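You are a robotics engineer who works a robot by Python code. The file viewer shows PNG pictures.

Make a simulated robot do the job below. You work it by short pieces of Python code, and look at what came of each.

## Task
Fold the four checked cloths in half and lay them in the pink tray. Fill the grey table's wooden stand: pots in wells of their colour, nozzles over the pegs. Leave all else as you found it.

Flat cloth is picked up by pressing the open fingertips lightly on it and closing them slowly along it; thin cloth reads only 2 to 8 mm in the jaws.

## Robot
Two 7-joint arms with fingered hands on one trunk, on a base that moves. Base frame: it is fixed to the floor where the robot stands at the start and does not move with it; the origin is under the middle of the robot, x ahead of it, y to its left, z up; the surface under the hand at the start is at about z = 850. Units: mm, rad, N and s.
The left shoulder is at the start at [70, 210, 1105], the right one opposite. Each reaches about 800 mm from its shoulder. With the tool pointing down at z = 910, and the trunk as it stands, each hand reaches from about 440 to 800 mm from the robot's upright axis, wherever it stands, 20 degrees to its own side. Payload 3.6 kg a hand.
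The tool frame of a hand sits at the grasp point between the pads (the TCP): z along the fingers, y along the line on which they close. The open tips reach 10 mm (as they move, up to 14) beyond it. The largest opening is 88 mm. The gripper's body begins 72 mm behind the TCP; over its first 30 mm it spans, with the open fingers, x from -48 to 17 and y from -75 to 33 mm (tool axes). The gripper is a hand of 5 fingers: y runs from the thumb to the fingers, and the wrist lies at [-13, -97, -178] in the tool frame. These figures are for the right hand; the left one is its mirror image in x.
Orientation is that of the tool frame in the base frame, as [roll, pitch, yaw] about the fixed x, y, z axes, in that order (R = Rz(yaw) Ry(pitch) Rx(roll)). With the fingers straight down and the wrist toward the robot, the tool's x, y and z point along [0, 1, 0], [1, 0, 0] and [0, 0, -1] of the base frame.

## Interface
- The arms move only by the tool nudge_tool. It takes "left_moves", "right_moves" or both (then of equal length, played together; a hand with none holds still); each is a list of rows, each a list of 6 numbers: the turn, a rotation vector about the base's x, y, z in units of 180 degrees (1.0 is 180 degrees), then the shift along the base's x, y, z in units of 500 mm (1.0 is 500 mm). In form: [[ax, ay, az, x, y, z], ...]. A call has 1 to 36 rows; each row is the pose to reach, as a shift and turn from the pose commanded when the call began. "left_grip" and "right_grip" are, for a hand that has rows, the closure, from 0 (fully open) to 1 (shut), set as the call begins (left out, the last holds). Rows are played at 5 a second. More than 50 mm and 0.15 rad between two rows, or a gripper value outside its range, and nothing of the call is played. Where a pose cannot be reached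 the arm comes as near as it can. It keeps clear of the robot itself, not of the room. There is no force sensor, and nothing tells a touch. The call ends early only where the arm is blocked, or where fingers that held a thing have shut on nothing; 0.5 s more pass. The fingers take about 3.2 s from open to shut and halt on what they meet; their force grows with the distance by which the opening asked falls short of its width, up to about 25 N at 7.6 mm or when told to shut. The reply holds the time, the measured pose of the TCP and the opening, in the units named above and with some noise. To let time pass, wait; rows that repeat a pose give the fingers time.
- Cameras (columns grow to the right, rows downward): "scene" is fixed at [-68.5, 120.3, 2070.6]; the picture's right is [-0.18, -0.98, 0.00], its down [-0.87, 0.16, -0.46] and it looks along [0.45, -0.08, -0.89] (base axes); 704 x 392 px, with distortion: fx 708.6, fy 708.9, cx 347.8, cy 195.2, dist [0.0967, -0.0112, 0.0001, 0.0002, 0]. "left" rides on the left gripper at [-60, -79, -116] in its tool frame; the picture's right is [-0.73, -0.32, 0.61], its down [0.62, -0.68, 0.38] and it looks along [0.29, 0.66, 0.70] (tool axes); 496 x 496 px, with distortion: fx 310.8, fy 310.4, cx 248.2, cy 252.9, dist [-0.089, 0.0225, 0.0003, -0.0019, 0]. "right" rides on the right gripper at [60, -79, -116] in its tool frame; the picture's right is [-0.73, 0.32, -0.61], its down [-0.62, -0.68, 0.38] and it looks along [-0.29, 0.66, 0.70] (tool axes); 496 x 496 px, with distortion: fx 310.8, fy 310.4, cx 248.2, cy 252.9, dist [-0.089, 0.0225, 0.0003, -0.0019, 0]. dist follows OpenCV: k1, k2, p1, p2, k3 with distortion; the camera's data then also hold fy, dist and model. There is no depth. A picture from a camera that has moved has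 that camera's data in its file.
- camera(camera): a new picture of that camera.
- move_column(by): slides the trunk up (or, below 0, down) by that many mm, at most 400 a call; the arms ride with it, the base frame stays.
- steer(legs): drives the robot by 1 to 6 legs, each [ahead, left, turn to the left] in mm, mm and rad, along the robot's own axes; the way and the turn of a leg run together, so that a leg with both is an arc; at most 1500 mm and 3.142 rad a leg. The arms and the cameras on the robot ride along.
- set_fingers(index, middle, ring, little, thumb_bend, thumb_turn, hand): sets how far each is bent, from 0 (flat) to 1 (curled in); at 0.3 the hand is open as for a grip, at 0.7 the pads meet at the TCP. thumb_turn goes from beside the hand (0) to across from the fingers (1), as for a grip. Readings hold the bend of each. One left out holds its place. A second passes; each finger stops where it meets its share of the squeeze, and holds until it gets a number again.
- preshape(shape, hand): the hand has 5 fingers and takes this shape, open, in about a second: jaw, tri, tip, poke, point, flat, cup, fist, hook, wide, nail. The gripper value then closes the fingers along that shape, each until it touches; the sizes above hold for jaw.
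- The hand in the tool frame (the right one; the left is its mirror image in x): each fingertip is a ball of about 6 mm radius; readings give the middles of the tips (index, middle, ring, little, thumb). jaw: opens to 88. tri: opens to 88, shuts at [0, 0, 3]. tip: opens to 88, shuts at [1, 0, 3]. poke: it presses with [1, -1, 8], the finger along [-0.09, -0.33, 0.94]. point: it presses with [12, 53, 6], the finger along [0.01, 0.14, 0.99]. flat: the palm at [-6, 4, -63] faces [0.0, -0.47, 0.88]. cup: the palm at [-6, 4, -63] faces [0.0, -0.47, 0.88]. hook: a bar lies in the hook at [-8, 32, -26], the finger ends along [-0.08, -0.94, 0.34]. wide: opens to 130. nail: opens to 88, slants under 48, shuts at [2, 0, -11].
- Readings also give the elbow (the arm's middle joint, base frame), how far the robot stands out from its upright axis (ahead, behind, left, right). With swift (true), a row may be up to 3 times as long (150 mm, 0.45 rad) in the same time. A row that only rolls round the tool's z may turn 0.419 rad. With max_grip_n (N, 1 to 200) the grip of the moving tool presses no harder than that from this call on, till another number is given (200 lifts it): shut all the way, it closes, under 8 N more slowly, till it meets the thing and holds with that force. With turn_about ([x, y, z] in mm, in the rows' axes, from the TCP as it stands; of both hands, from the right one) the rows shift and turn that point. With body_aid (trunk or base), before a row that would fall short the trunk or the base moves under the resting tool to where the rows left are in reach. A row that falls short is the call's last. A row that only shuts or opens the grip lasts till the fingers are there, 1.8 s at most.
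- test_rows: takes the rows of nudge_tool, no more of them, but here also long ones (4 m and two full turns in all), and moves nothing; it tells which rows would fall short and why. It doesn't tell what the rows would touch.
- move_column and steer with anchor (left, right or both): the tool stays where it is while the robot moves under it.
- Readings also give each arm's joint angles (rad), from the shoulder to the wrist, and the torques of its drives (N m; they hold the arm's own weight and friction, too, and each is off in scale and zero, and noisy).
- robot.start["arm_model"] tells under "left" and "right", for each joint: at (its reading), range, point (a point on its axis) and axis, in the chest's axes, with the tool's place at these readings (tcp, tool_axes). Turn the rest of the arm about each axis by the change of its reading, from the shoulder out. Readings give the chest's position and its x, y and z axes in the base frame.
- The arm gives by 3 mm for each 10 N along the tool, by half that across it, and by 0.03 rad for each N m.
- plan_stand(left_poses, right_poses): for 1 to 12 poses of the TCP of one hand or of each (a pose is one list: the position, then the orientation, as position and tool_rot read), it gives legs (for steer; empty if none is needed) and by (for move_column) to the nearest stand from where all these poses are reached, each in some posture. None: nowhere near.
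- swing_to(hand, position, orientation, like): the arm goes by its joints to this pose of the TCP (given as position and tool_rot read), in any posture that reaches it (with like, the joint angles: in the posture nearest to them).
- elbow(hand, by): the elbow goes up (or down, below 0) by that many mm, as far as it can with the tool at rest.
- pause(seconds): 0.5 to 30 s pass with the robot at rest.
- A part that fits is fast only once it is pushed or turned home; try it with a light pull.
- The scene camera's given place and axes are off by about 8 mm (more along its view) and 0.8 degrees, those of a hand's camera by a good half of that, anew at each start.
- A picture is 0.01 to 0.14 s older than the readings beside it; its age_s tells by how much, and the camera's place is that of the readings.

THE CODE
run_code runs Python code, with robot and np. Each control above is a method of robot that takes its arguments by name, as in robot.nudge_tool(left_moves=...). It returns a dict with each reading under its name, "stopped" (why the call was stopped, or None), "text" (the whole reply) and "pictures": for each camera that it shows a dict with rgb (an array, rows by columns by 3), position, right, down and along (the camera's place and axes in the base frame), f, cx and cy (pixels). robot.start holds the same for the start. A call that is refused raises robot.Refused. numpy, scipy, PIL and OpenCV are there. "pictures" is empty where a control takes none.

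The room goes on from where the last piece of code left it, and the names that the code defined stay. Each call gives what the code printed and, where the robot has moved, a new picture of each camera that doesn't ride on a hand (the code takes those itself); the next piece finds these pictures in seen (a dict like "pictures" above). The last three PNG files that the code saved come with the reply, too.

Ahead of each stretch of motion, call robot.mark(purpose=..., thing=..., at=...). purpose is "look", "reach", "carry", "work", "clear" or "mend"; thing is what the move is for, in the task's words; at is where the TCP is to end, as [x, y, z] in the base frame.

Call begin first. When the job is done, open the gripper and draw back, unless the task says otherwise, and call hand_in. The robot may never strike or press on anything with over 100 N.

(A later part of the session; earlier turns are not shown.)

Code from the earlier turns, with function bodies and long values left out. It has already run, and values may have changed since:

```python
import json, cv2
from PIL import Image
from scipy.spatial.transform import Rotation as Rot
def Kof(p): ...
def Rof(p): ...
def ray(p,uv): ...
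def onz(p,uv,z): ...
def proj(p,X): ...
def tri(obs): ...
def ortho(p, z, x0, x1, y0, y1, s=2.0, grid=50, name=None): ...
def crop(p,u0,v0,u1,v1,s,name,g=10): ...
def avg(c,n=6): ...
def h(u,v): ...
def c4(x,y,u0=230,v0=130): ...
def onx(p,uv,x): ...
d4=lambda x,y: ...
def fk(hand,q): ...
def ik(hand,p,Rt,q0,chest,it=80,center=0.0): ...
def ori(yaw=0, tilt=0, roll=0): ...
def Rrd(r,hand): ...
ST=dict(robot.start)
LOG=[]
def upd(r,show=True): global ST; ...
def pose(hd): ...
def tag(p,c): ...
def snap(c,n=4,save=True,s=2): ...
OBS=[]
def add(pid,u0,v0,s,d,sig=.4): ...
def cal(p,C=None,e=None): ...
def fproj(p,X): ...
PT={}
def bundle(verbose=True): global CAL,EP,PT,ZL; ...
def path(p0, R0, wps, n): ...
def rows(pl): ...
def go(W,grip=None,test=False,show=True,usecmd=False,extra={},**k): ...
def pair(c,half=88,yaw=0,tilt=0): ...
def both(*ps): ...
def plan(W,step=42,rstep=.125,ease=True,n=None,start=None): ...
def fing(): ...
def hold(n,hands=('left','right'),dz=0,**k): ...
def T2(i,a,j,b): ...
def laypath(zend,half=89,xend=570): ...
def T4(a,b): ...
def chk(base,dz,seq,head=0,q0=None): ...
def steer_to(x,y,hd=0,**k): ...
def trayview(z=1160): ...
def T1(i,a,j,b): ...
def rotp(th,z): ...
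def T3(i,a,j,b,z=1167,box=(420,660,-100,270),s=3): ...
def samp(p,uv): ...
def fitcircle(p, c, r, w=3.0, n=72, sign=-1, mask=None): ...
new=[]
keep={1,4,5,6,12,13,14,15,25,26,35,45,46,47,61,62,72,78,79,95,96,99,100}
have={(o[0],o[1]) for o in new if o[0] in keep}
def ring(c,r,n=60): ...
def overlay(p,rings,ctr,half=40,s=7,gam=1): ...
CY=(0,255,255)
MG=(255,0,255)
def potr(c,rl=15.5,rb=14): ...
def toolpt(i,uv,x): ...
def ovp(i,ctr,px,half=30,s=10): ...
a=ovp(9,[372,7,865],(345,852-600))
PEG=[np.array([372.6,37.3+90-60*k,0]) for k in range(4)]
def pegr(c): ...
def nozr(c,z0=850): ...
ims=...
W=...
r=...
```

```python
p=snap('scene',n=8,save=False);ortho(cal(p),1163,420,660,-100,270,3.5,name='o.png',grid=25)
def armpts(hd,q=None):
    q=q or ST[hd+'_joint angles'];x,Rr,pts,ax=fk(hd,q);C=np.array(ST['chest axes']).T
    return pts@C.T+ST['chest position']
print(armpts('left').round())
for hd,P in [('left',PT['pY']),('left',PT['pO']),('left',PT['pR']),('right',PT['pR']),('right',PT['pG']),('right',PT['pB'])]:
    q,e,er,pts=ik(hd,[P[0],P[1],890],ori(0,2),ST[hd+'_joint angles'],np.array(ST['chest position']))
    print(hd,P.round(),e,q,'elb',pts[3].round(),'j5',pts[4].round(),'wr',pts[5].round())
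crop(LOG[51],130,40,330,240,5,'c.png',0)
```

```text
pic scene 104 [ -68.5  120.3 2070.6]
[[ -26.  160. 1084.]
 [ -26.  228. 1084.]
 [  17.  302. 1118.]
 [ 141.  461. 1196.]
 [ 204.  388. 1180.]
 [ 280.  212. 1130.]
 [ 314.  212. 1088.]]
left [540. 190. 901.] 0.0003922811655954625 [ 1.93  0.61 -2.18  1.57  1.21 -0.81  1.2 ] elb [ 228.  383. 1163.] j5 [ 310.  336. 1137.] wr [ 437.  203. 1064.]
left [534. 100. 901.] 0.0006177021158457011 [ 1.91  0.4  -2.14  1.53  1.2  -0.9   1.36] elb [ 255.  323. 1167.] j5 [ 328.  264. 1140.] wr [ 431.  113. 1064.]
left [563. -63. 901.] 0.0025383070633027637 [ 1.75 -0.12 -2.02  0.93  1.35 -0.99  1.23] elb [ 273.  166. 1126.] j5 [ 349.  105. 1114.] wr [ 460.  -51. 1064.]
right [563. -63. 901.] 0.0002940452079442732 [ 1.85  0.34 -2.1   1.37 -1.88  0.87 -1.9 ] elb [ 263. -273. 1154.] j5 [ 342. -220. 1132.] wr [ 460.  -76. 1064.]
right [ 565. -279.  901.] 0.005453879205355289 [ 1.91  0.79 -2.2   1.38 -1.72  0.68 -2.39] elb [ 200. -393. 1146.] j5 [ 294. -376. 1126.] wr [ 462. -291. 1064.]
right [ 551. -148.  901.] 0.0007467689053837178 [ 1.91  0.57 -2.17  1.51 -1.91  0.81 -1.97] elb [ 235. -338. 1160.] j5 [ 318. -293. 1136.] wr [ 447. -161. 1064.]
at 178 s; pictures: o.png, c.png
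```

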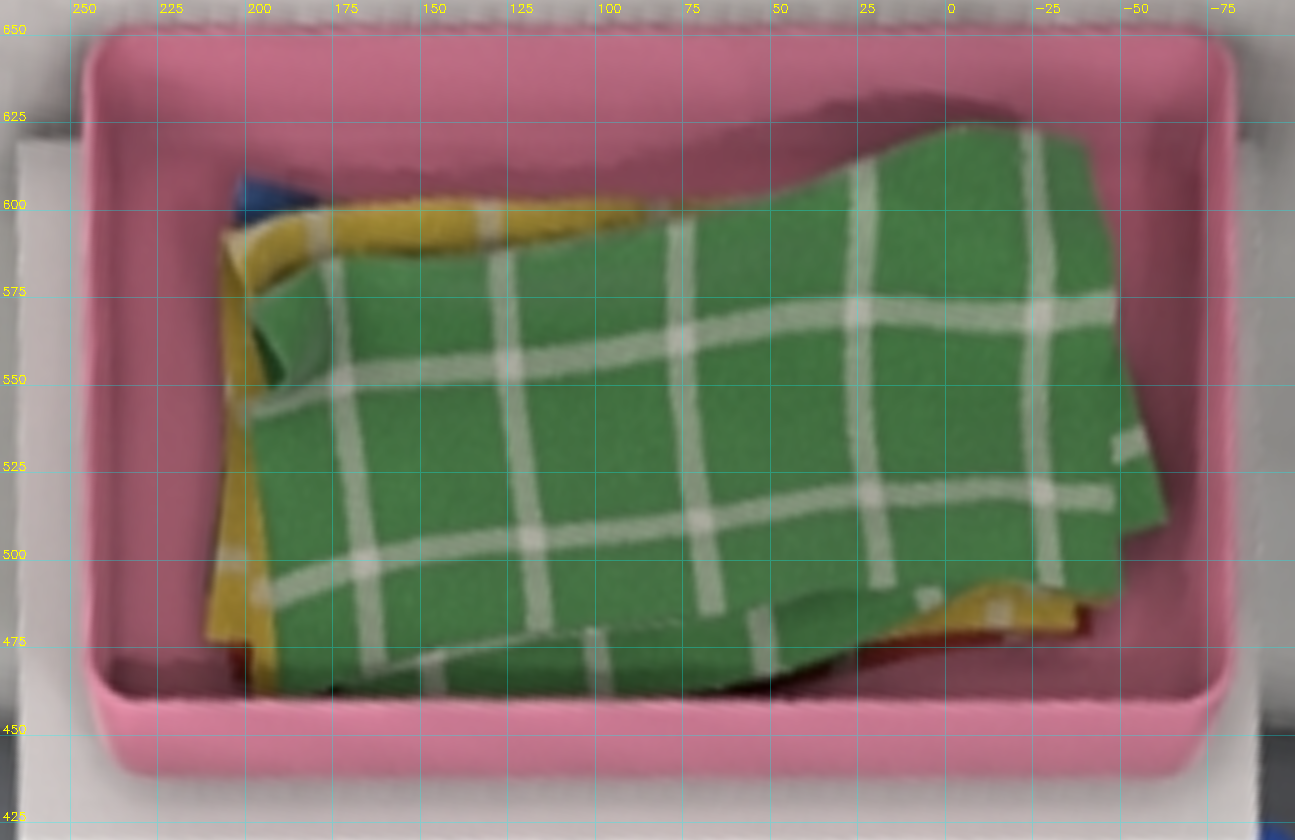

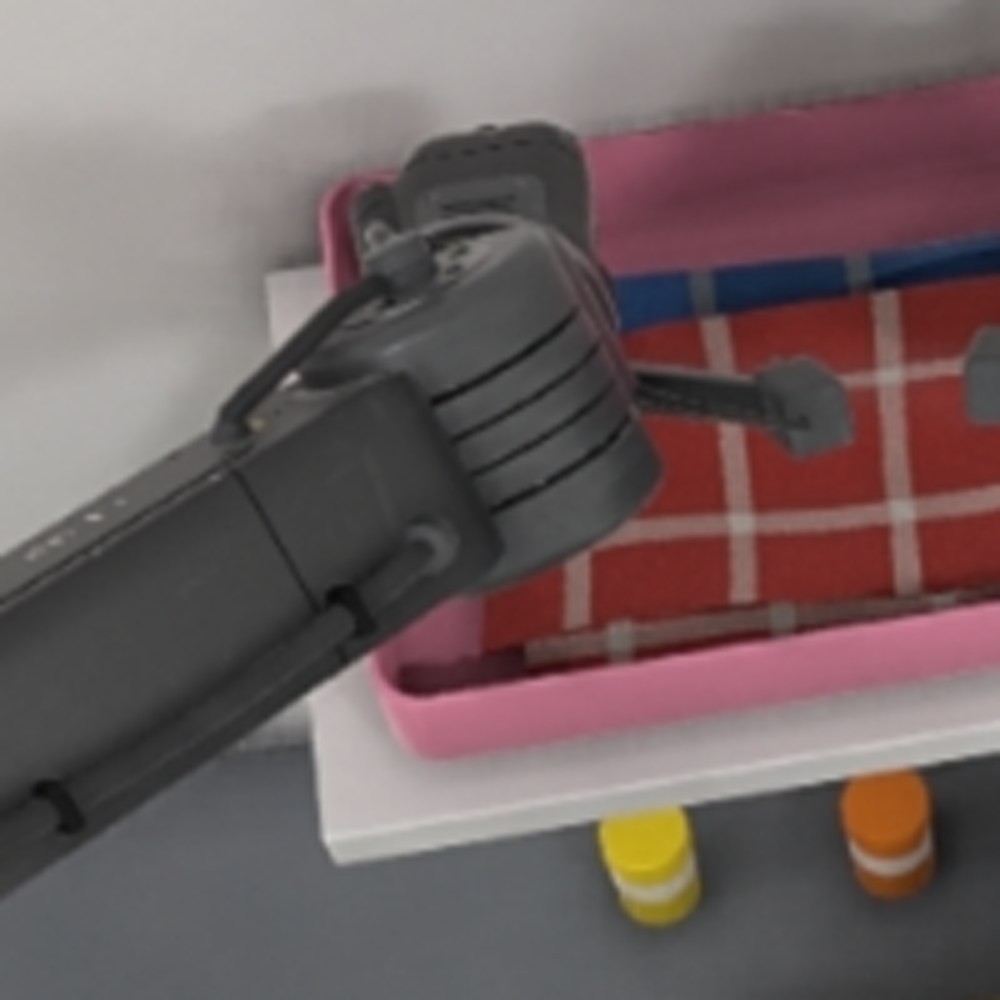

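```python
def rel(P,yaw,d,z,t):
    y=np.radians(yaw);return ([P[0]+d*np.cos(y),P[1]+d*np.sin(y),z],ori(yaw,t))
def wrist(p,R,hd): return np.array(p)+R@np.array([13 if hd=='left' else -13,-97,-178.])
def shelfgap(W,**k):
    pl=plan(W,**k);out={}
    for hd,(pp,RR,_,_) in pl.items():
        g=[]
        for p,R in zip(pp,RR.as_matrix()):
            w=wrist(p,R,hd);d=np.maximum(np.maximum(np.array([426,-92,1129])-w,w-np.array([630,267,1190])),0);g.append(np.linalg.norm(d))
        out[hd]=round(min(g),1)
    print('wrist centre to shelf',out)
ZG=887
def approach(P,yaw=0): return [rel(P,yaw,-85,928,13),rel(P,yaw,-25,911,15),rel(P,yaw,-1.5,903,10),rel(P,yaw,0,ZG,1)]
P=PT['pY']
robot.mark(purpose='reach',thing='yellow pot',at=[540,190,ZG])
W={'left':approach(P)};shelfgap(W,step=22,rstep=.08);go(W,test=True,step=22,rstep=.08)
r=go(W,step=22,rstep=.08,grip={'left':.42})
fing();snap('left');print(armpts('left').round())
```

```text
wrist centre to shelf {'left': np.float64(65.6)}
11 rows: every row is in reach
left fingertips at the last pose, as now bent (base frame): [[590.0, 184.0, 886.0], [590.0, 198.0, 885.0], [533.0, 212.0, 933.0], [532.0, 221.0, 937.0], [490.0, 191.0, 885.0]]
stopped: None | t 180.8 | base [-97.8, 18.4, -0.0] chest [-92.7, 16.6, 1084.0]
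  left [540.1, 189.8, 887.2] [3.121, 0.002, 1.569] w 51.1 elb [228.0, 388.0, 1155.0] q [1.901, 0.63, -2.122, 1.576, 1.201, -0.846, 1.168]
  right [384.6, -211.9, 954.8] [3.108, 0.002, 1.578] w 11.5 elb [106.0, -458.0, 1169.0] q [2.246, 1.114, -2.169, 2.253, -1.983, 1.112, -1.913]
left tips [[-7.1, 30.9, 3.9], [6.6, 30.9, 3.2], [20.4, -6.1, -46.9], [30.7, -6.6, -52.1], [0.1, -31.8, 2.8]] bend [0.47, 0.47, 0.95, 0.96, 0.47, 1.0] tq [13.9, -1.12, 6.05, -1.52, -0.32, 0.22, -0.1]
    world z [883.95 884.62 933.92 939.09 883.75]
right tips [[4.8, 10.9, 2.3], [-9.3, 10.2, 3.4], [-23.0, 10.1, -0.1], [-35.3, 12.9, -10.3], [0.5, -12.1, 1.9]] bend [0.66, 0.66, 0.66, 0.65, 0.65, 1.0] tq [10.27, -3.15, 5.68, -1.44, -0.32, -0.16, -0.02]
    world z [952.86 951.76 955.29 965.6  952.49]
pic left 105 [ 459.6  129.5 1000.9]
[[ -25.  159. 1084.]
 [ -25.  227. 1084.]
 [  45.  282. 1108.]
 [ 228.  388. 1155.]
 [ 310.  340. 1131.]
 [ 437.  203. 1065.]
 [ 471.  203. 1022.]]
at 181 s; pictures: scene, left.png
```

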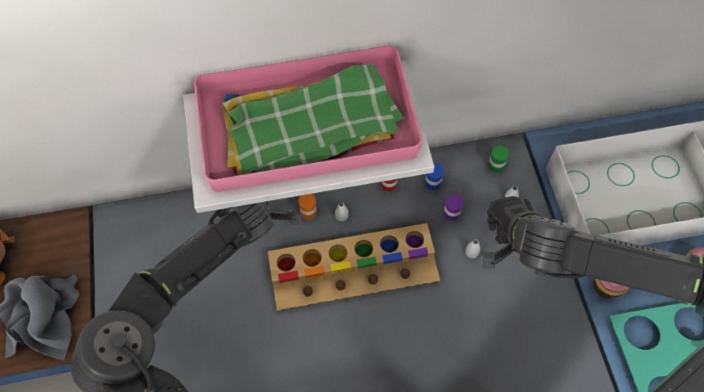

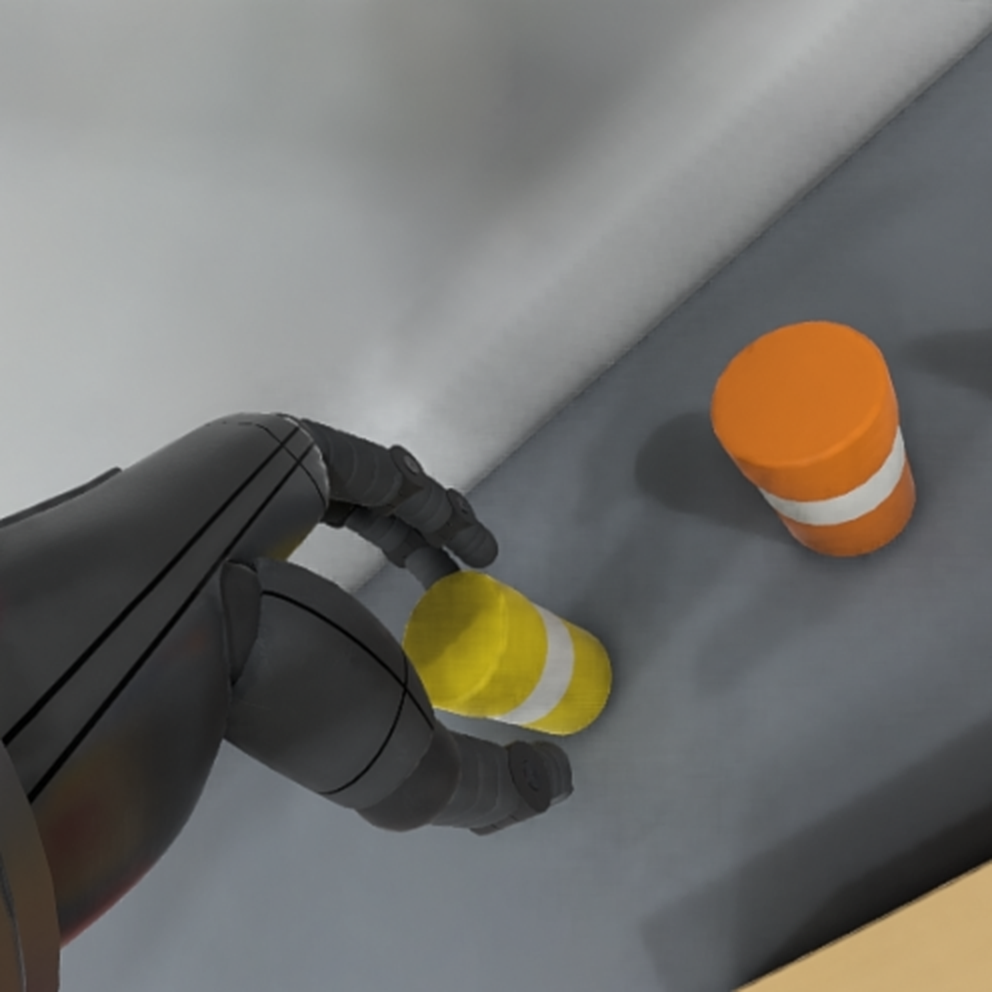

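```python
def shut(hd,n=8,g=1):
    r=robot.nudge_tool(**{hd+'_moves':[[0]*6],hd+'_grip':g,'max_grip_n':n});upd(r,False)
    print('shut:',r['stopped'],'w',ST[hd+'_grip_width'],'pos',ST[hd+'_position'],'tips',[ST[hd+'_fingertips'][i] for i in(0,1,4)]);return r
def potrings(c,ax=np.array([0,0,1.])):
    # c: centre of the pot's bottom
    Rr=Rot.align_vectors([ax],[[0,0,1]])[0].as_matrix()
    return [(ring([0,0,z],r)@Rr.T+c,col) for z,r,col in[(0,15,MG),(18,15,CY),(31,15,CY),(50.5,16,CY)]]
r=shut('left')
p=snap('left',save=False)
Image.fromarray(np.hstack([overlay(q,potrings(np.array([P[0],P[1],850])),[P[0],P[1],875],70,5) for q in(LOG[105],p)])).save('o.png')
```

```text
shut: None w 23.8 pos [540.0, 189.6, 887.2] tips [[-6.8, 17.0, 2.9], [7.6, 17.1, 3.6], [-0.2, -21.3, 3.1]]
pic left 106 [ 459.4  129.3 1000.9]
at 183 s; pictures: scene, o.png
```

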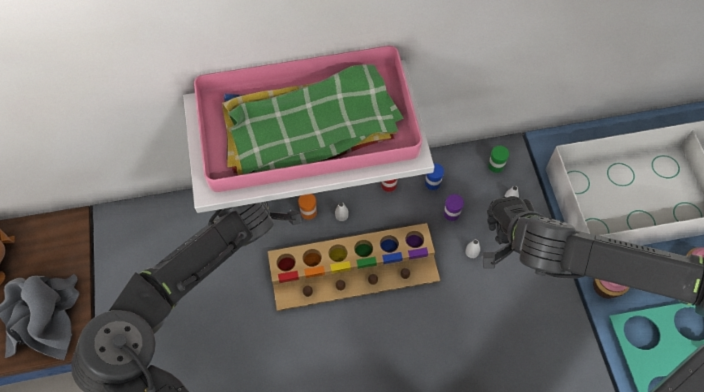

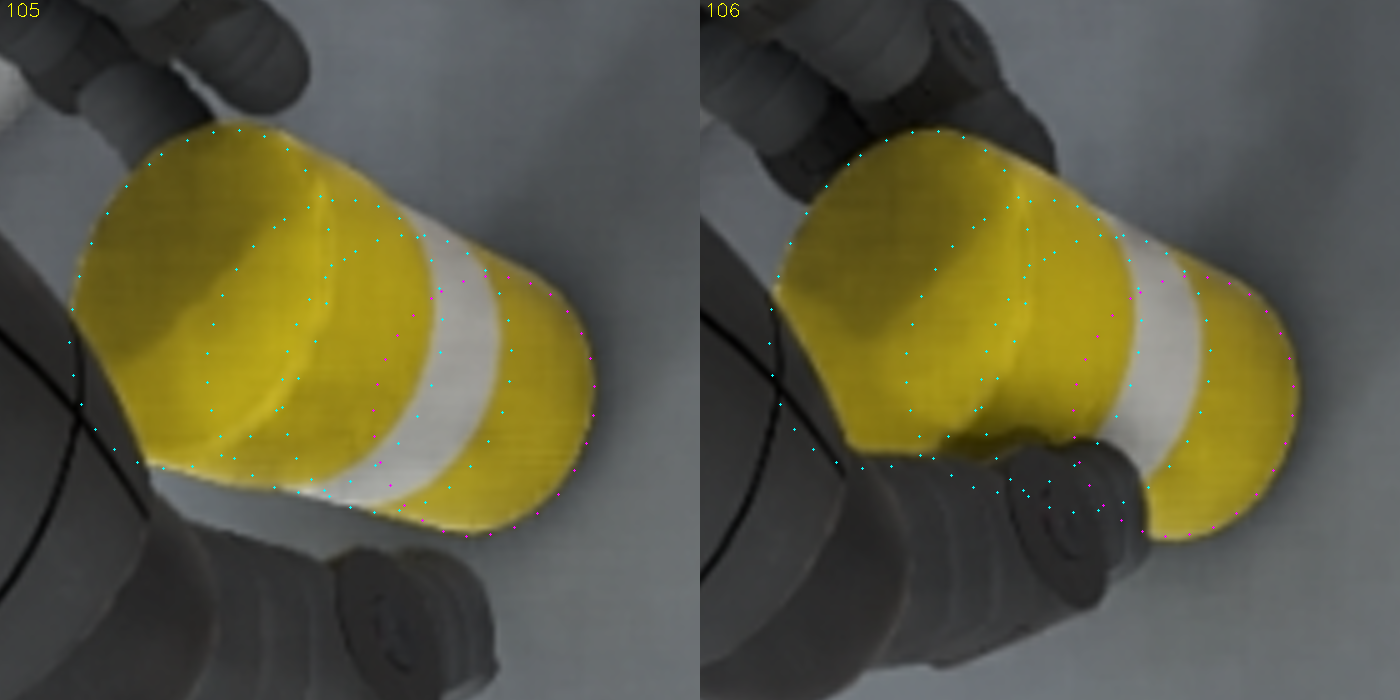

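```python
HELD={}
def grabbed(hd,c):
    p,R=pose(hd);HELD[hd]=(R.T@(np.array(c,float)-p),R.T@np.array([0,0,1.]))
def heldpose(hd,pR=None):
    p,R=pR or pose(hd);return p+R@HELD[hd][0],R@HELD[hd][1]
def tcp_for(hd,c,R): return np.array(c,float)-R@HELD[hd][0]
def showheld(hd,target,rings=potrings,trings=None,other=False):
    p=snap(hd,save=False);c,ax=heldpose(hd);print('held bottom',c,'axis',ax*100,'target',np.round(target,1))
    tr=trings if trings is not None else [(ring([target[0],target[1],874.8],17.4),(255,255,255))]
    im=overlay(p,rings(c,ax)+tr,c+[0,0,20],85,6)
    Image.fromarray(im).save('o.png');return p
grabbed('left',[P[0]-.4,P[1],850])
T=PT['wY'];O1=ori(0,1)
robot.mark(purpose='carry',thing='yellow pot',at=[431,61,894])
W={'left':[rel(P,0,-2,894,2),rel(P,0,-25,903,7),([484,182,920],ori(0,10)),([445,110,926],ori(0,5)),(tcp_for('left',[T[0],T[1],881],O1),O1)]}
shelfgap(W,step=22,rstep=.08)
r=go(W,step=22,rstep=.08)
showheld('left',T);fing()
```

```text
wrist centre to shelf {'left': np.float64(60.0)}
stopped: None | t 186.2 | base [-97.8, 18.4, -0.0] chest [-93.0, 16.3, 1083.2]
  left [431.7, 61.8, 918.2] [3.129, -0.002, 1.576] w 24.2 elb [242.0, 338.0, 1188.0] q [1.988, 0.454, -2.009, 1.936, 1.14, -1.168, 1.625]
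  right [384.5, -212.2, 954.8] [3.108, 0.0, 1.578] w 11.5 elb [106.0, -458.0, 1169.0] q [2.248, 1.114, -2.169, 2.251, -1.979, 1.112, -1.915]
pic left 107 [ 352.9    0.5 1032.5]
held bottom [430.82  62.46 881.01] axis [  0.8  -0.4 100. ] target [431.   61.3 874.8]
left tips [[-6.8, 17.0, 2.9], [7.9, 15.8, 3.5], [21.9, -4.0, -54.2], [30.9, -4.9, -59.8], [-1.6, -20.6, 2.0]] bend [0.6, 0.61, 1.0, 1.0, 0.57, 1.0] tq [12.73, -0.01, 6.0, -1.64, -0.49, 0.04, -0.13]
    world z [915.5  914.92 972.39 978.   915.94]
right tips [[4.8, 10.9, 2.3], [-9.3, 10.2, 3.4], [-23.0, 10.1, -0.1], [-35.3, 12.9, -10.3], [0.5, -12.1, 1.9]] bend [0.66, 0.66, 0.66, 0.65, 0.65, 1.0] tq [10.32, -3.3, 5.73, -1.51, -0.33, -0.15, 0.03]
    world z [952.87 951.74 955.24 965.53 952.49]
at 186 s; pictures: scene, o.png
```

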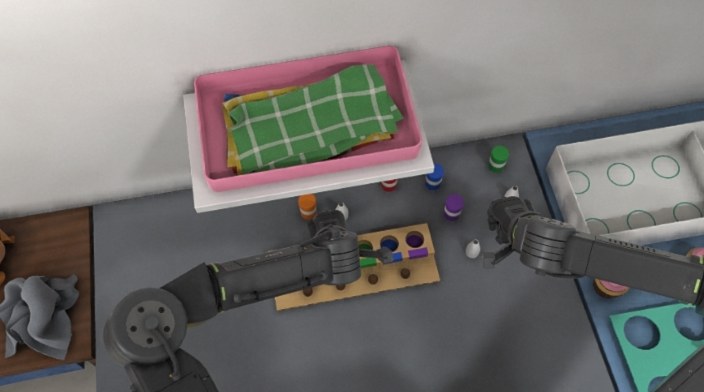

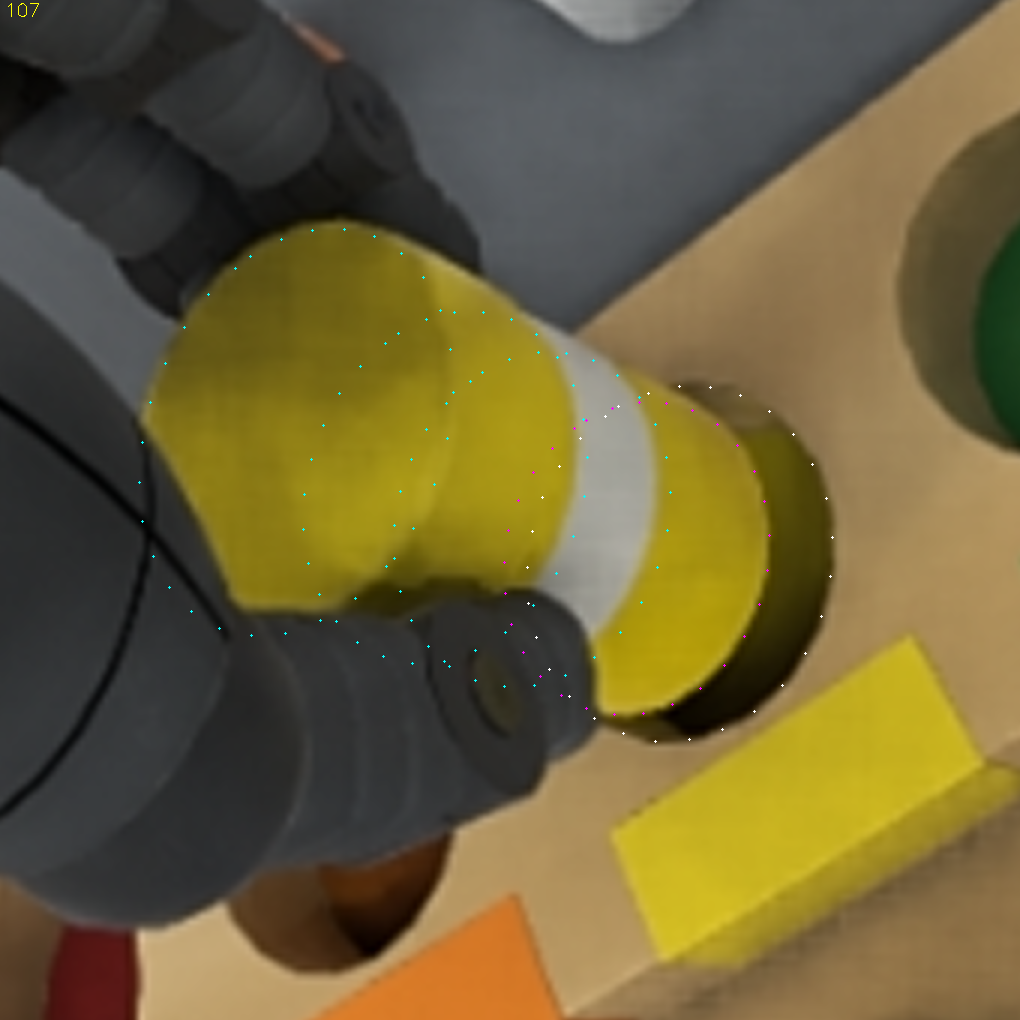

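```python
hd='left'
T=PT['wY']
robot.mark(purpose='carry',thing='yellow pot into the yellow well',at=[431.7,61,893.5])
R1=ori(0,1)
tgt=tcp_for(hd,[T[0],T[1],856.5],R1);print(tgt)
r=go({hd:[(tgt,R1)]},step=9,rstep=.08)
print(r['stopped'],ST['left_position'],ST['left_tool_rot'],ST['left_grip_width'],ST['left_joint torques'])
showheld(hd,T)
```

```text
[431.67  60.74 893.7 ]
stopped: None | t 187.7 | base [-97.8, 18.4, -0.0] chest [-93.5, 16.1, 1083.8]
  left [431.6, 60.8, 894.5] [3.121, 0.0, 1.567] w 24.0 elb [247.0, 335.0, 1178.0] q [1.948, 0.442, -2.046, 1.941, 1.066, -1.14, 1.676]
  right [384.0, -212.4, 954.9] [3.108, 0.0, 1.578] w 11.5 elb [106.0, -458.0, 1169.0] q [2.246, 1.114, -2.169, 2.251, -1.981, 1.112, -1.913]
None [431.6, 60.8, 894.5] [3.121, 0.0, 1.567] 24.0 [11.83, 0.42, 5.45, -1.65, -0.23, -0.14, -0.13]
pic left 108 [ 351.2    0.2 1008. ]
held bottom [431.02  61.39 857.3 ] axis [ -0.   -0.2 100. ] target [431.   61.3 874.8]
at 188 s; pictures: scene, o.png
```

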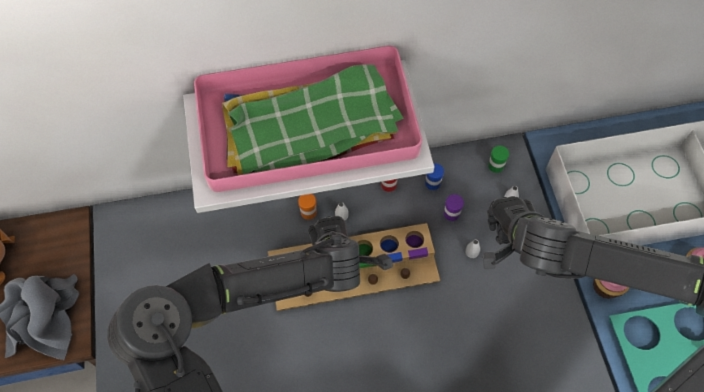

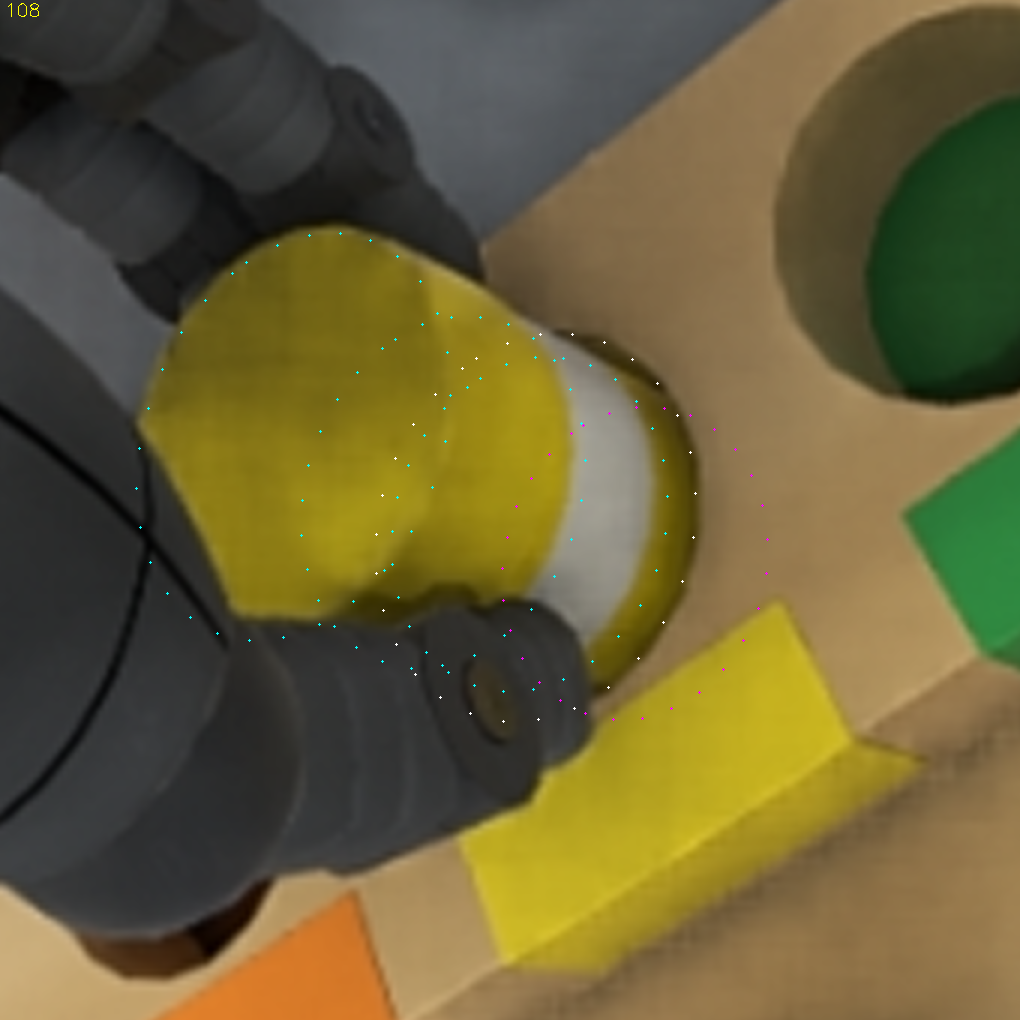

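```python
def release(hd,g=.42,d=(0,0,0)):
    r=robot.nudge_tool(**{hd+'_moves':[[0,0,0,d[0]/500,d[1]/500,d[2]/500]],hd+'_grip':g});upd(r,False)
    print('open:',r['stopped'],'w',ST[hd+'_grip_width'],'pos',ST[hd+'_position']);return r
robot.mark(purpose='clear',thing='yellow pot',at=[432,61,924])
release('left')
P=PT['pO']
W={'left':[([432,61,912],ori(0,2)),([436,68,926],ori(0,7))]+[([462,96,926],ori(0,13))]+approach(P)[1:]}
shelfgap(W,step=22,rstep=.08)
robot.mark(purpose='reach',thing='orange pot',at=[P[0],P[1],ZG])
r=go(W,step=22,rstep=.08)
p=snap('left',save=False)
Image.fromarray(overlay(p,potrings(np.array([P[0],P[1],850.])),[P[0],P[1],880],85,6)).save('o.png')
Image.fromarray(p['rgb']).resize((992,992),Image.BICUBIC).save('l.png')
```

```text
open: None w 52.3 pos [431.8, 60.9, 893.9]
wrist centre to shelf {'left': np.float64(65.6)}
stopped: None | t 192.0 | base [-97.8, 18.4, -0.0] chest [-92.7, 16.2, 1083.8]
  left [533.6, 100.3, 886.5] [3.124, 0.002, 1.573] w 52.3 elb [256.0, 329.0, 1157.0] q [1.874, 0.422, -2.079, 1.538, 1.185, -0.935, 1.335]
  right [384.4, -212.2, 954.7] [3.108, 0.0, 1.578] w 11.5 elb [106.0, -458.0, 1169.0] q [2.246, 1.114, -2.169, 2.253, -1.981, 1.112, -1.913]
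pic left 109 [ 453.6   39.7 1000.6]
at 192 s; pictures: scene, o.png, l.png
```

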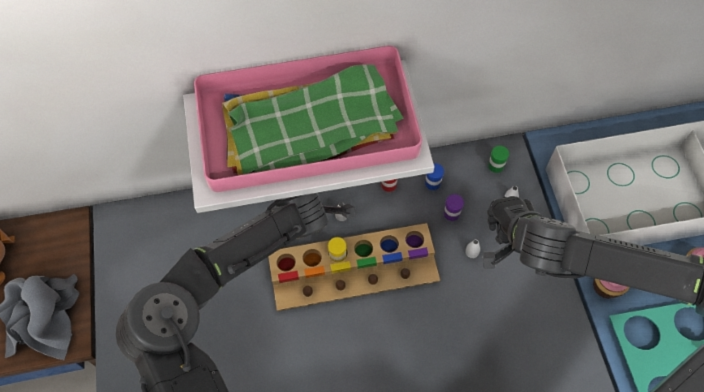

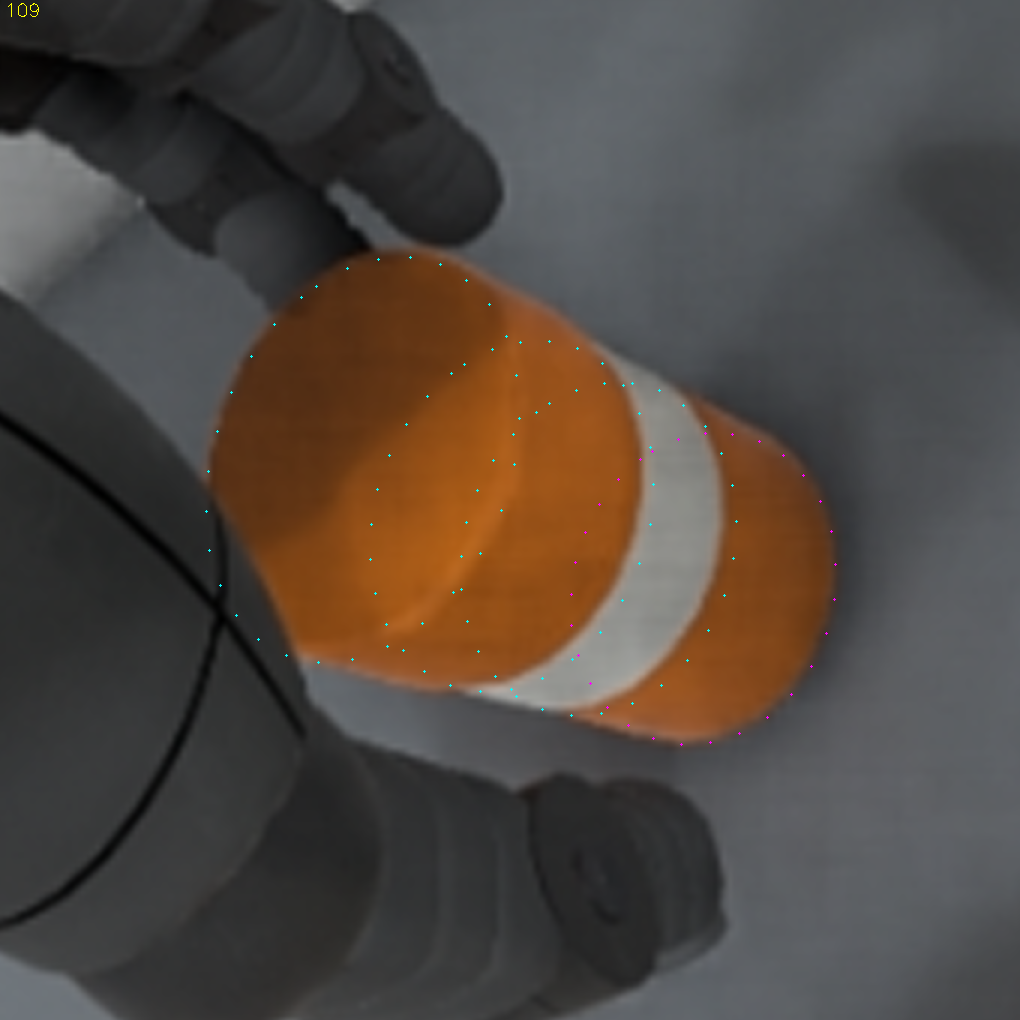

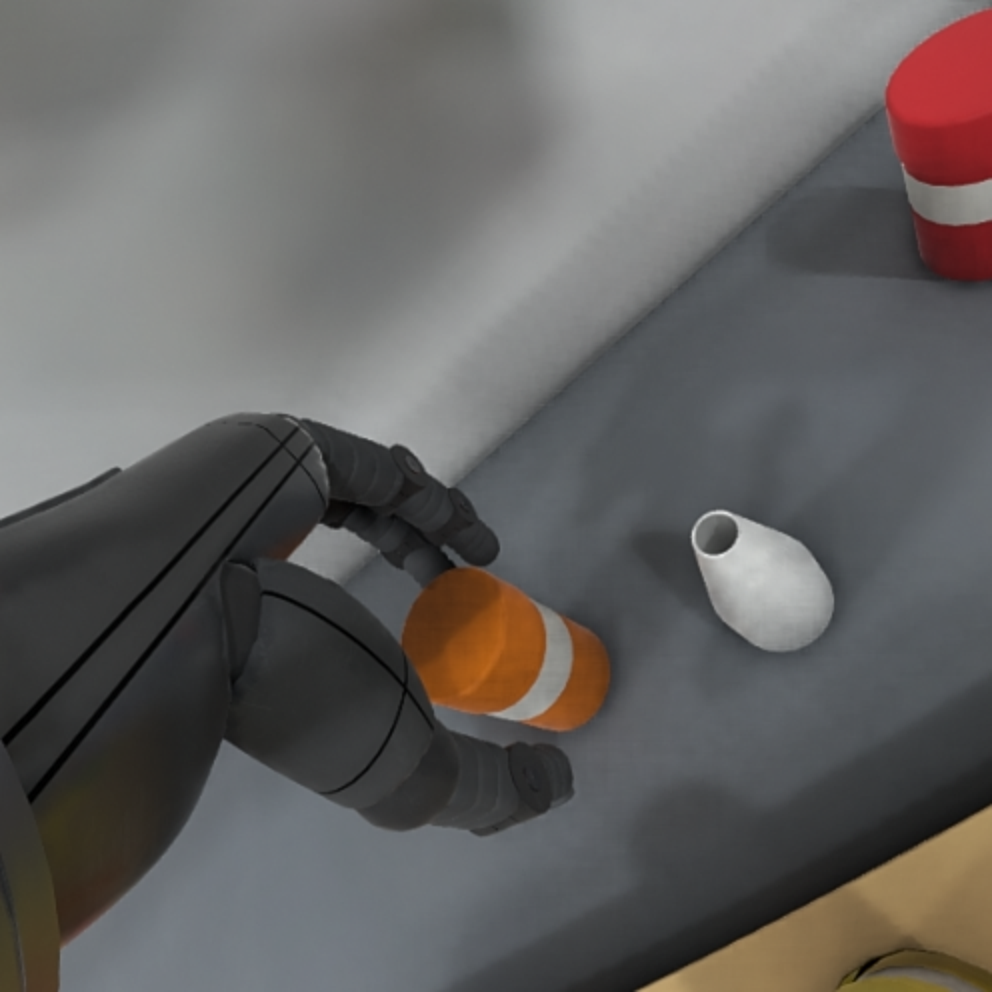

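```python
hd='left';P=PT['pO'];T=PT['wO']
shut(hd)
grabbed(hd,[P[0],P[1],850]);print(HELD)
R1=ori(0,1);above=tcp_for(hd,[T[0],T[1],881],R1)
W={hd:[rel(P,0,-2,894,2),rel(P,0,-25,903,7),([484,105,920],ori(0,10)),([445,108.5,926],ori(0,5)),(above,R1)]}
shelfgap(W,step=22,rstep=.08)
robot.mark(purpose='carry',thing='orange pot into the orange well',at=list(map(float,tcp_for(hd,[T[0],T[1],856.5],R1))))
if 20<ST['left_grip_width']<30:
    r=go(W,step=22,rstep=.08)
    showheld(hd,T)
```

```text
shut: None w 24.7 pos [533.7, 100.0, 886.8] tips [[-7.4, 17.0, 2.3], [6.7, 16.8, 3.4], [0.3, -20.3, 2.7]]
{'left': (array([ 0.25, -0.35, 36.8 ]), array([-0.  ,  0.02, -1.  ]))}
wrist centre to shelf {'left': np.float64(60.1)}
stopped: None | t 196.6 | base [-97.8, 18.4, -0.0] chest [-93.1, 16.4, 1083.4]
  left [430.9, 109.4, 917.6] [3.122, -0.002, 1.574] w 25.2 elb [221.0, 376.0, 1193.0] q [2.044, 0.586, -2.089, 2.014, 1.114, -1.103, 1.585]
  right [384.4, -212.0, 954.8] [3.108, 0.0, 1.578] w 11.5 elb [106.0, -458.0, 1169.0] q [2.246, 1.114, -2.169, 2.251, -1.979, 1.112, -1.915]
pic left 110 [ 351.    48.2 1031.4]
held bottom [431.27 109.72 880.8 ] axis [ -0.2  -0.4 100. ] target [430.9 109.3 874.9]
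at 197 s; pictures: scene, o.png
```

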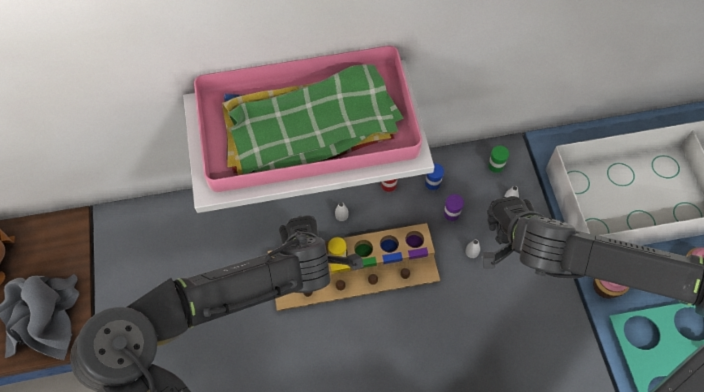

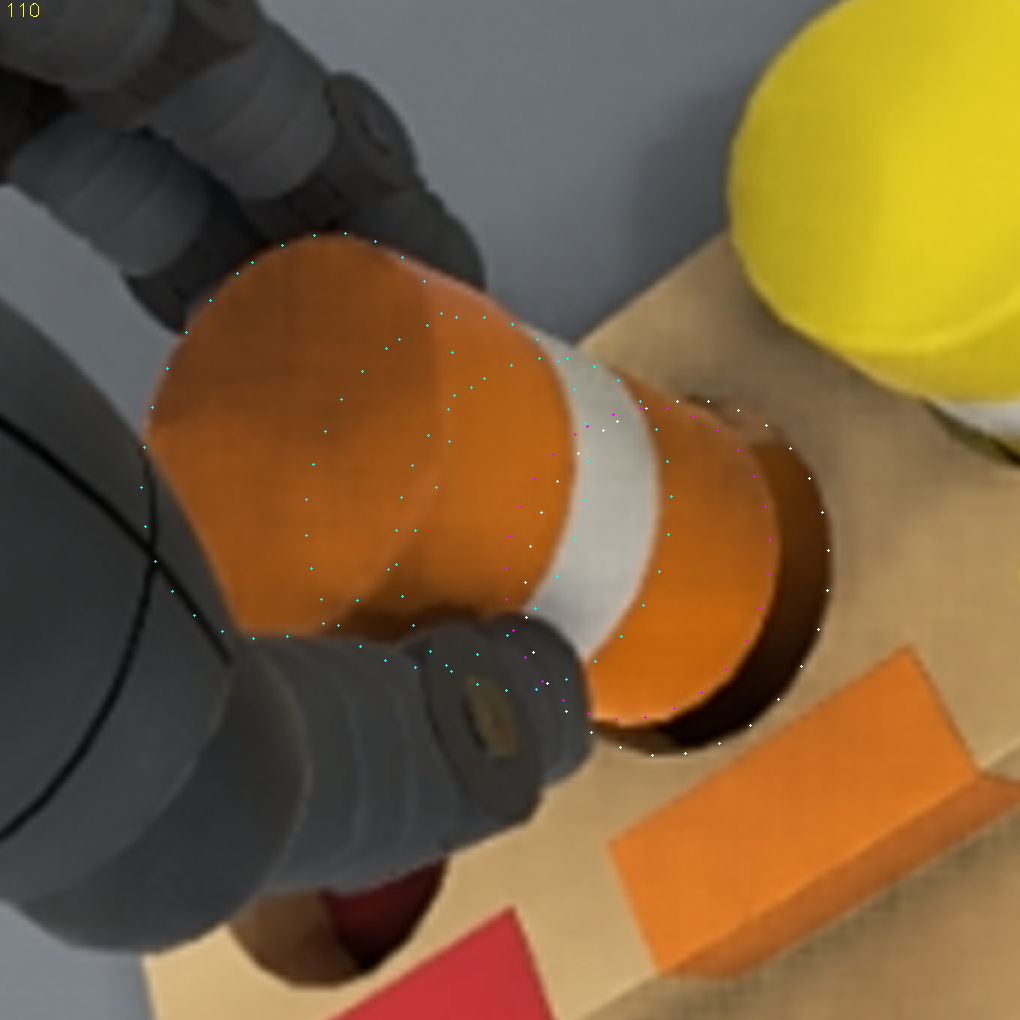

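```python
def armgap(W,start=None,q0=None,verbose=False,**k):
    pl=plan(W,start=start,**k);ch=np.array(ST['chest position'])
    for hd,(pp,RR,_,_) in pl.items():
        q=(q0 or {}).get(hd) or ST[hd+'_joint angles'];g=[]
        for p,R in zip(pp,RR.as_matrix()):
            q,e,er,pts=ik(hd,p,R,q,ch,it=30)
            S=np.linspace(pts[3],pts[5],30)
            d=np.linalg.norm(np.maximum(np.maximum(np.array([426,-92,1129])-S,S-np.array([630,267,1190])),0),axis=1)
            g.append(d.min())
            if verbose: print(p.round(),'gap',d.min().round(),'elb',pts[3].round(),'wr',pts[5].round(),q.round(2),round(e,1))
        print(hd,'forearm axis to shelf min',round(min(g),1))
P=PT['pR']
W={'left':[([432,109,912],ori(0,2)),([440,103,928],ori(0,8)),([470,40,932],ori(0,13)),([495,-45,926],ori(0,15)),rel(P,0,-25,911,16),rel(P,0,-1.5,903,12),rel(P,0,0,887,5)]}
armgap(W,verbose=True,step=30,rstep=.08)
go(W,test=True,step=30,rstep=.08)
```

```text
[433. 108. 913.] gap 108.0 elb [ 224.  374. 1190.] wr [ 327.  121. 1086.] [ 2.03  0.58 -2.1   2.02  1.05 -1.1   1.62] 0.0
[439. 104. 927.] gap 113.0 elb [ 223.  372. 1194.] wr [ 320.  116. 1091.] [ 2.04  0.57 -2.09  2.04  0.98 -1.12  1.68] 0.0
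[453.  81. 931.] gap 108.0 elb [ 234.  351. 1194.] wr [ 326.   94. 1088.] [ 2.02  0.5  -2.08  1.98  0.94 -1.13  1.72] 0.0
[464.  55. 932.] gap 103.0 elb [ 245.  326. 1192.] wr [ 333.   67. 1086.] [ 2.    0.41 -2.06  1.91  0.92 -1.15  1.75] 0.0
[474.  28. 932.] gap 99.0 elb [ 255.  300. 1189.] wr [ 339.   40. 1083.] [ 1.97  0.32 -2.04  1.84  0.92 -1.16  1.77] 0.0
[480.  -0. 931.] gap 96.0 elb [ 262.  273. 1185.] wr [ 343.   12. 1080.] [ 1.95  0.23 -2.03  1.76  0.93 -1.17  1.77] 0.0
[487. -28. 929.] gap 94.0 elb [ 267.  246. 1180.] wr [ 348.  -15. 1076.] [ 1.93  0.15 -2.01  1.66  0.94 -1.18  1.77] 0.0
[502. -51. 924.] gap 87.0 elb [ 270.  221. 1169.] wr [ 362.  -38. 1070.] [ 1.89  0.07 -2.01  1.54  0.94 -1.16  1.75] 0.0
[527. -62. 915.] gap 79.0 elb [ 273.  204. 1155.] wr [ 386.  -49. 1060.] [ 1.84  0.01 -2.02  1.39  0.93 -1.1   1.69] 0.0
[554. -63. 907.] gap 67.0 elb [ 275.  191. 1140.] wr [ 418.  -51. 1056.] [ 1.79 -0.03 -2.02  1.22  1.   -1.03  1.57] 0.0
[563. -63. 897.] gap 61.0 elb [ 276.  182. 1129.] wr [ 438.  -51. 1057.] [ 1.76 -0.06 -2.    1.09  1.11 -1.01  1.43] 0.0
[563. -63. 890.] gap 60.0 elb [ 276.  178. 1122.] wr [ 447.  -51. 1056.] [ 1.73 -0.08 -1.98  1.03  1.17 -1.01  1.35] 0.0
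[563. -63. 887.] gap 61.0 elb [ 276.  175. 1119.] wr [ 451.  -51. 1056.] [ 1.72 -0.08 -1.97  1.    1.2  -1.01  1.31] 0.0
left forearm axis to shelf min 60.3
13 rows: every row is in reach
left fingertips at the last pose, as now bent (base frame): [[580.0, -71.0, 886.0], [580.0, -56.0, 885.0], [554.0, -41.0, 941.0], [554.0, -32.0, 946.0], [542.0, -63.0, 883.0]]
at 197 s; pictures: scene
```

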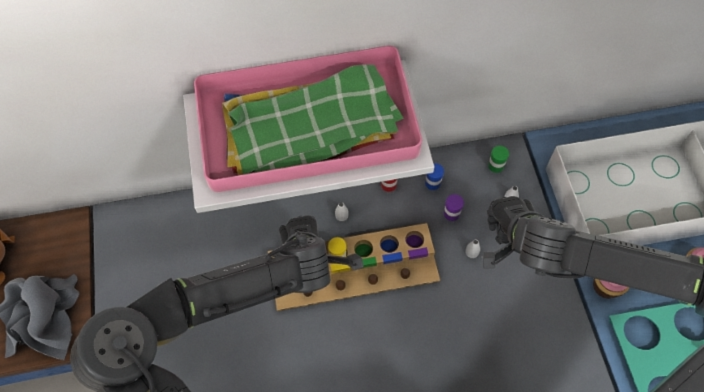

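```python
hd='left';T=PT['wO'];R1=ori(0,1)
r=go({hd:[(tcp_for(hd,[T[0],T[1],856.3],R1),R1)]},step=9,rstep=.08)
c,ax=heldpose(hd);print(c)
if r['stopped'] is None and c[2]<858.5:
    robot.mark(purpose='clear',thing='orange pot',at=[440,103,928])
    release(hd)
    P=PT['pR']
    robot.mark(purpose='reach',thing='red pot',at=[P[0],P[1],887])
    W={'left':[([431.5,109,912],ori(0,2)),([440,103,929],ori(0,8)),([470,40,933],ori(0,13)),([495,-45,926],ori(0,15)),rel(P,0,-25,911,16),rel(P,0,-1.5,903,12),rel(P,0,0,887,5)]}
    r=go(W,step=25,rstep=.08)
    p=snap('left',save=False)
    Image.fromarray(overlay(p,potrings(np.array([P[0],P[1],850.])),[P[0],P[1],880],85,6)).save('o.png')
```

```text
stopped: None | t 198.6 | base [-97.8, 18.4, -0.0] chest [-93.4, 16.3, 1084.0]
  left [430.6, 108.3, 893.8] [3.124, 0.005, 1.564] w 25.4 elb [227.0, 374.0, 1183.0] q [2.0, 0.578, -2.122, 2.014, 1.045, -1.068, 1.627]
  right [384.1, -212.2, 954.9] [3.108, 0.0, 1.578] w 11.5 elb [107.0, -457.9, 1170.0] q [2.244, 1.114, -2.169, 2.251, -1.983, 1.112, -1.913]
[430.9  108.36 857.  ]
open: None w 50.9 pos [430.7, 108.8, 892.5]
stopped: None | t 204.6 | base [-97.8, 18.4, -0.0] chest [-92.7, 15.5, 1083.7]
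  left [563.0, -63.0, 887.4] [3.053, 0.002, 1.576] w 50.9 elb [279.0, 185.0, 1106.0] q [1.67, -0.045, -1.848, 1.033, 1.084, -1.082, 1.302]
  right [384.4, -212.5, 954.7] [3.108, 0.0, 1.578] w 11.5 elb [106.0, -458.0, 1170.0] q [2.246, 1.112, -2.169, 2.253, -1.981, 1.114, -1.911]
pic left 111 [ 475.4 -123.9  995.4]
at 205 s; pictures: scene, o.png
```

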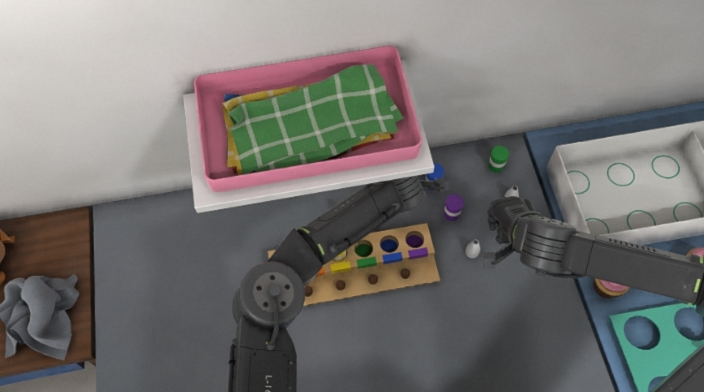

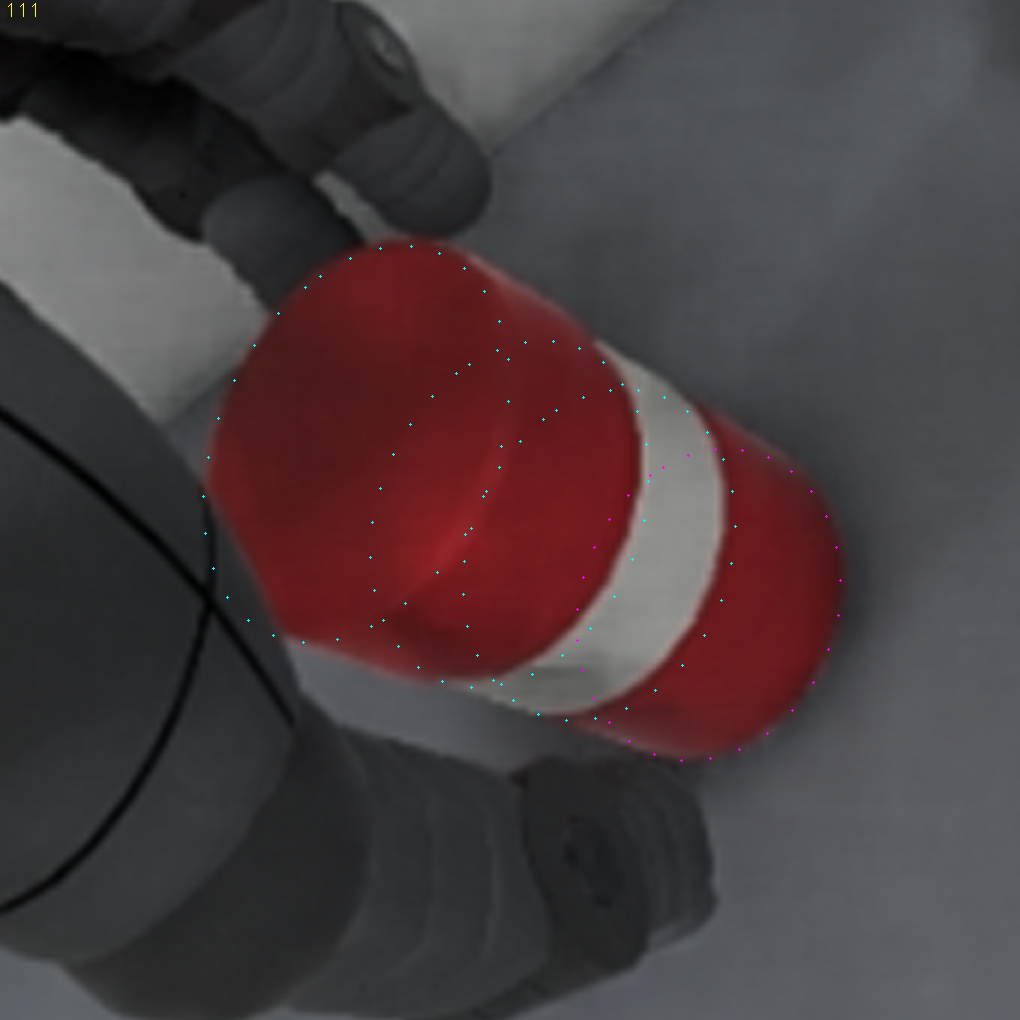

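```python
hd='left';P=PT['pR'];T=PT['wR']
shut(hd)
grabbed(hd,[P[0],P[1],850]);print(HELD)
R1=ori(0,5);above=tcp_for(hd,[T[0],T[1],881],R1)
W={hd:[rel(P,0,-2,894,6),rel(P,0,-25,905,11),([495,-50,930],ori(0,13)),([462,0,955],ori(0,10)),([445,80,961],ori(0,7)),([433,146,954],ori(0,5)),([431,156,936],R1),(above,R1)]}
armgap(W,step=30,rstep=.08)
robot.mark(purpose='carry',thing='red pot into the red well',at=list(map(float,tcp_for(hd,[T[0],T[1],856.5],R1))))
if 20<ST['left_grip_width']<30:
    r=go(W,step=28,rstep=.08)
    showheld(hd,T)
```

```text
shut: None w 23.8 pos [562.8, -63.0, 887.5] tips [[-7.9, 16.5, 3.8], [6.9, 17.3, 2.9], [0.4, -21.1, 2.6]]
{'left': (array([-0.07, -2.93, 37.39]), array([-0.  ,  0.09, -1.  ]))}
left forearm axis to shelf min 60.0
stopped: None | t 210.7 | base [-97.8, 18.4, -0.0] chest [-93.2, 16.7, 1083.3]
  left [430.3, 157.0, 918.9] [3.06, -0.002, 1.567] w 23.3 elb [195.0, 423.0, 1172.0] q [2.011, 0.773, -2.066, 2.107, 0.981, -1.117, 1.524]
  right [384.4, -211.8, 954.8] [3.108, 0.002, 1.578] w 11.5 elb [106.0, -458.0, 1169.0] q [2.246, 1.112, -2.169, 2.251, -1.979, 1.112, -1.915]
pic left 112 [ 342.9   96.2 1027.2]
held bottom [430.43 157.01 881.4 ] axis [  0.6  -0.4 100. ] target [430.8 157.3 874.9]
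at 211 s; pictures: scene, o.png
```

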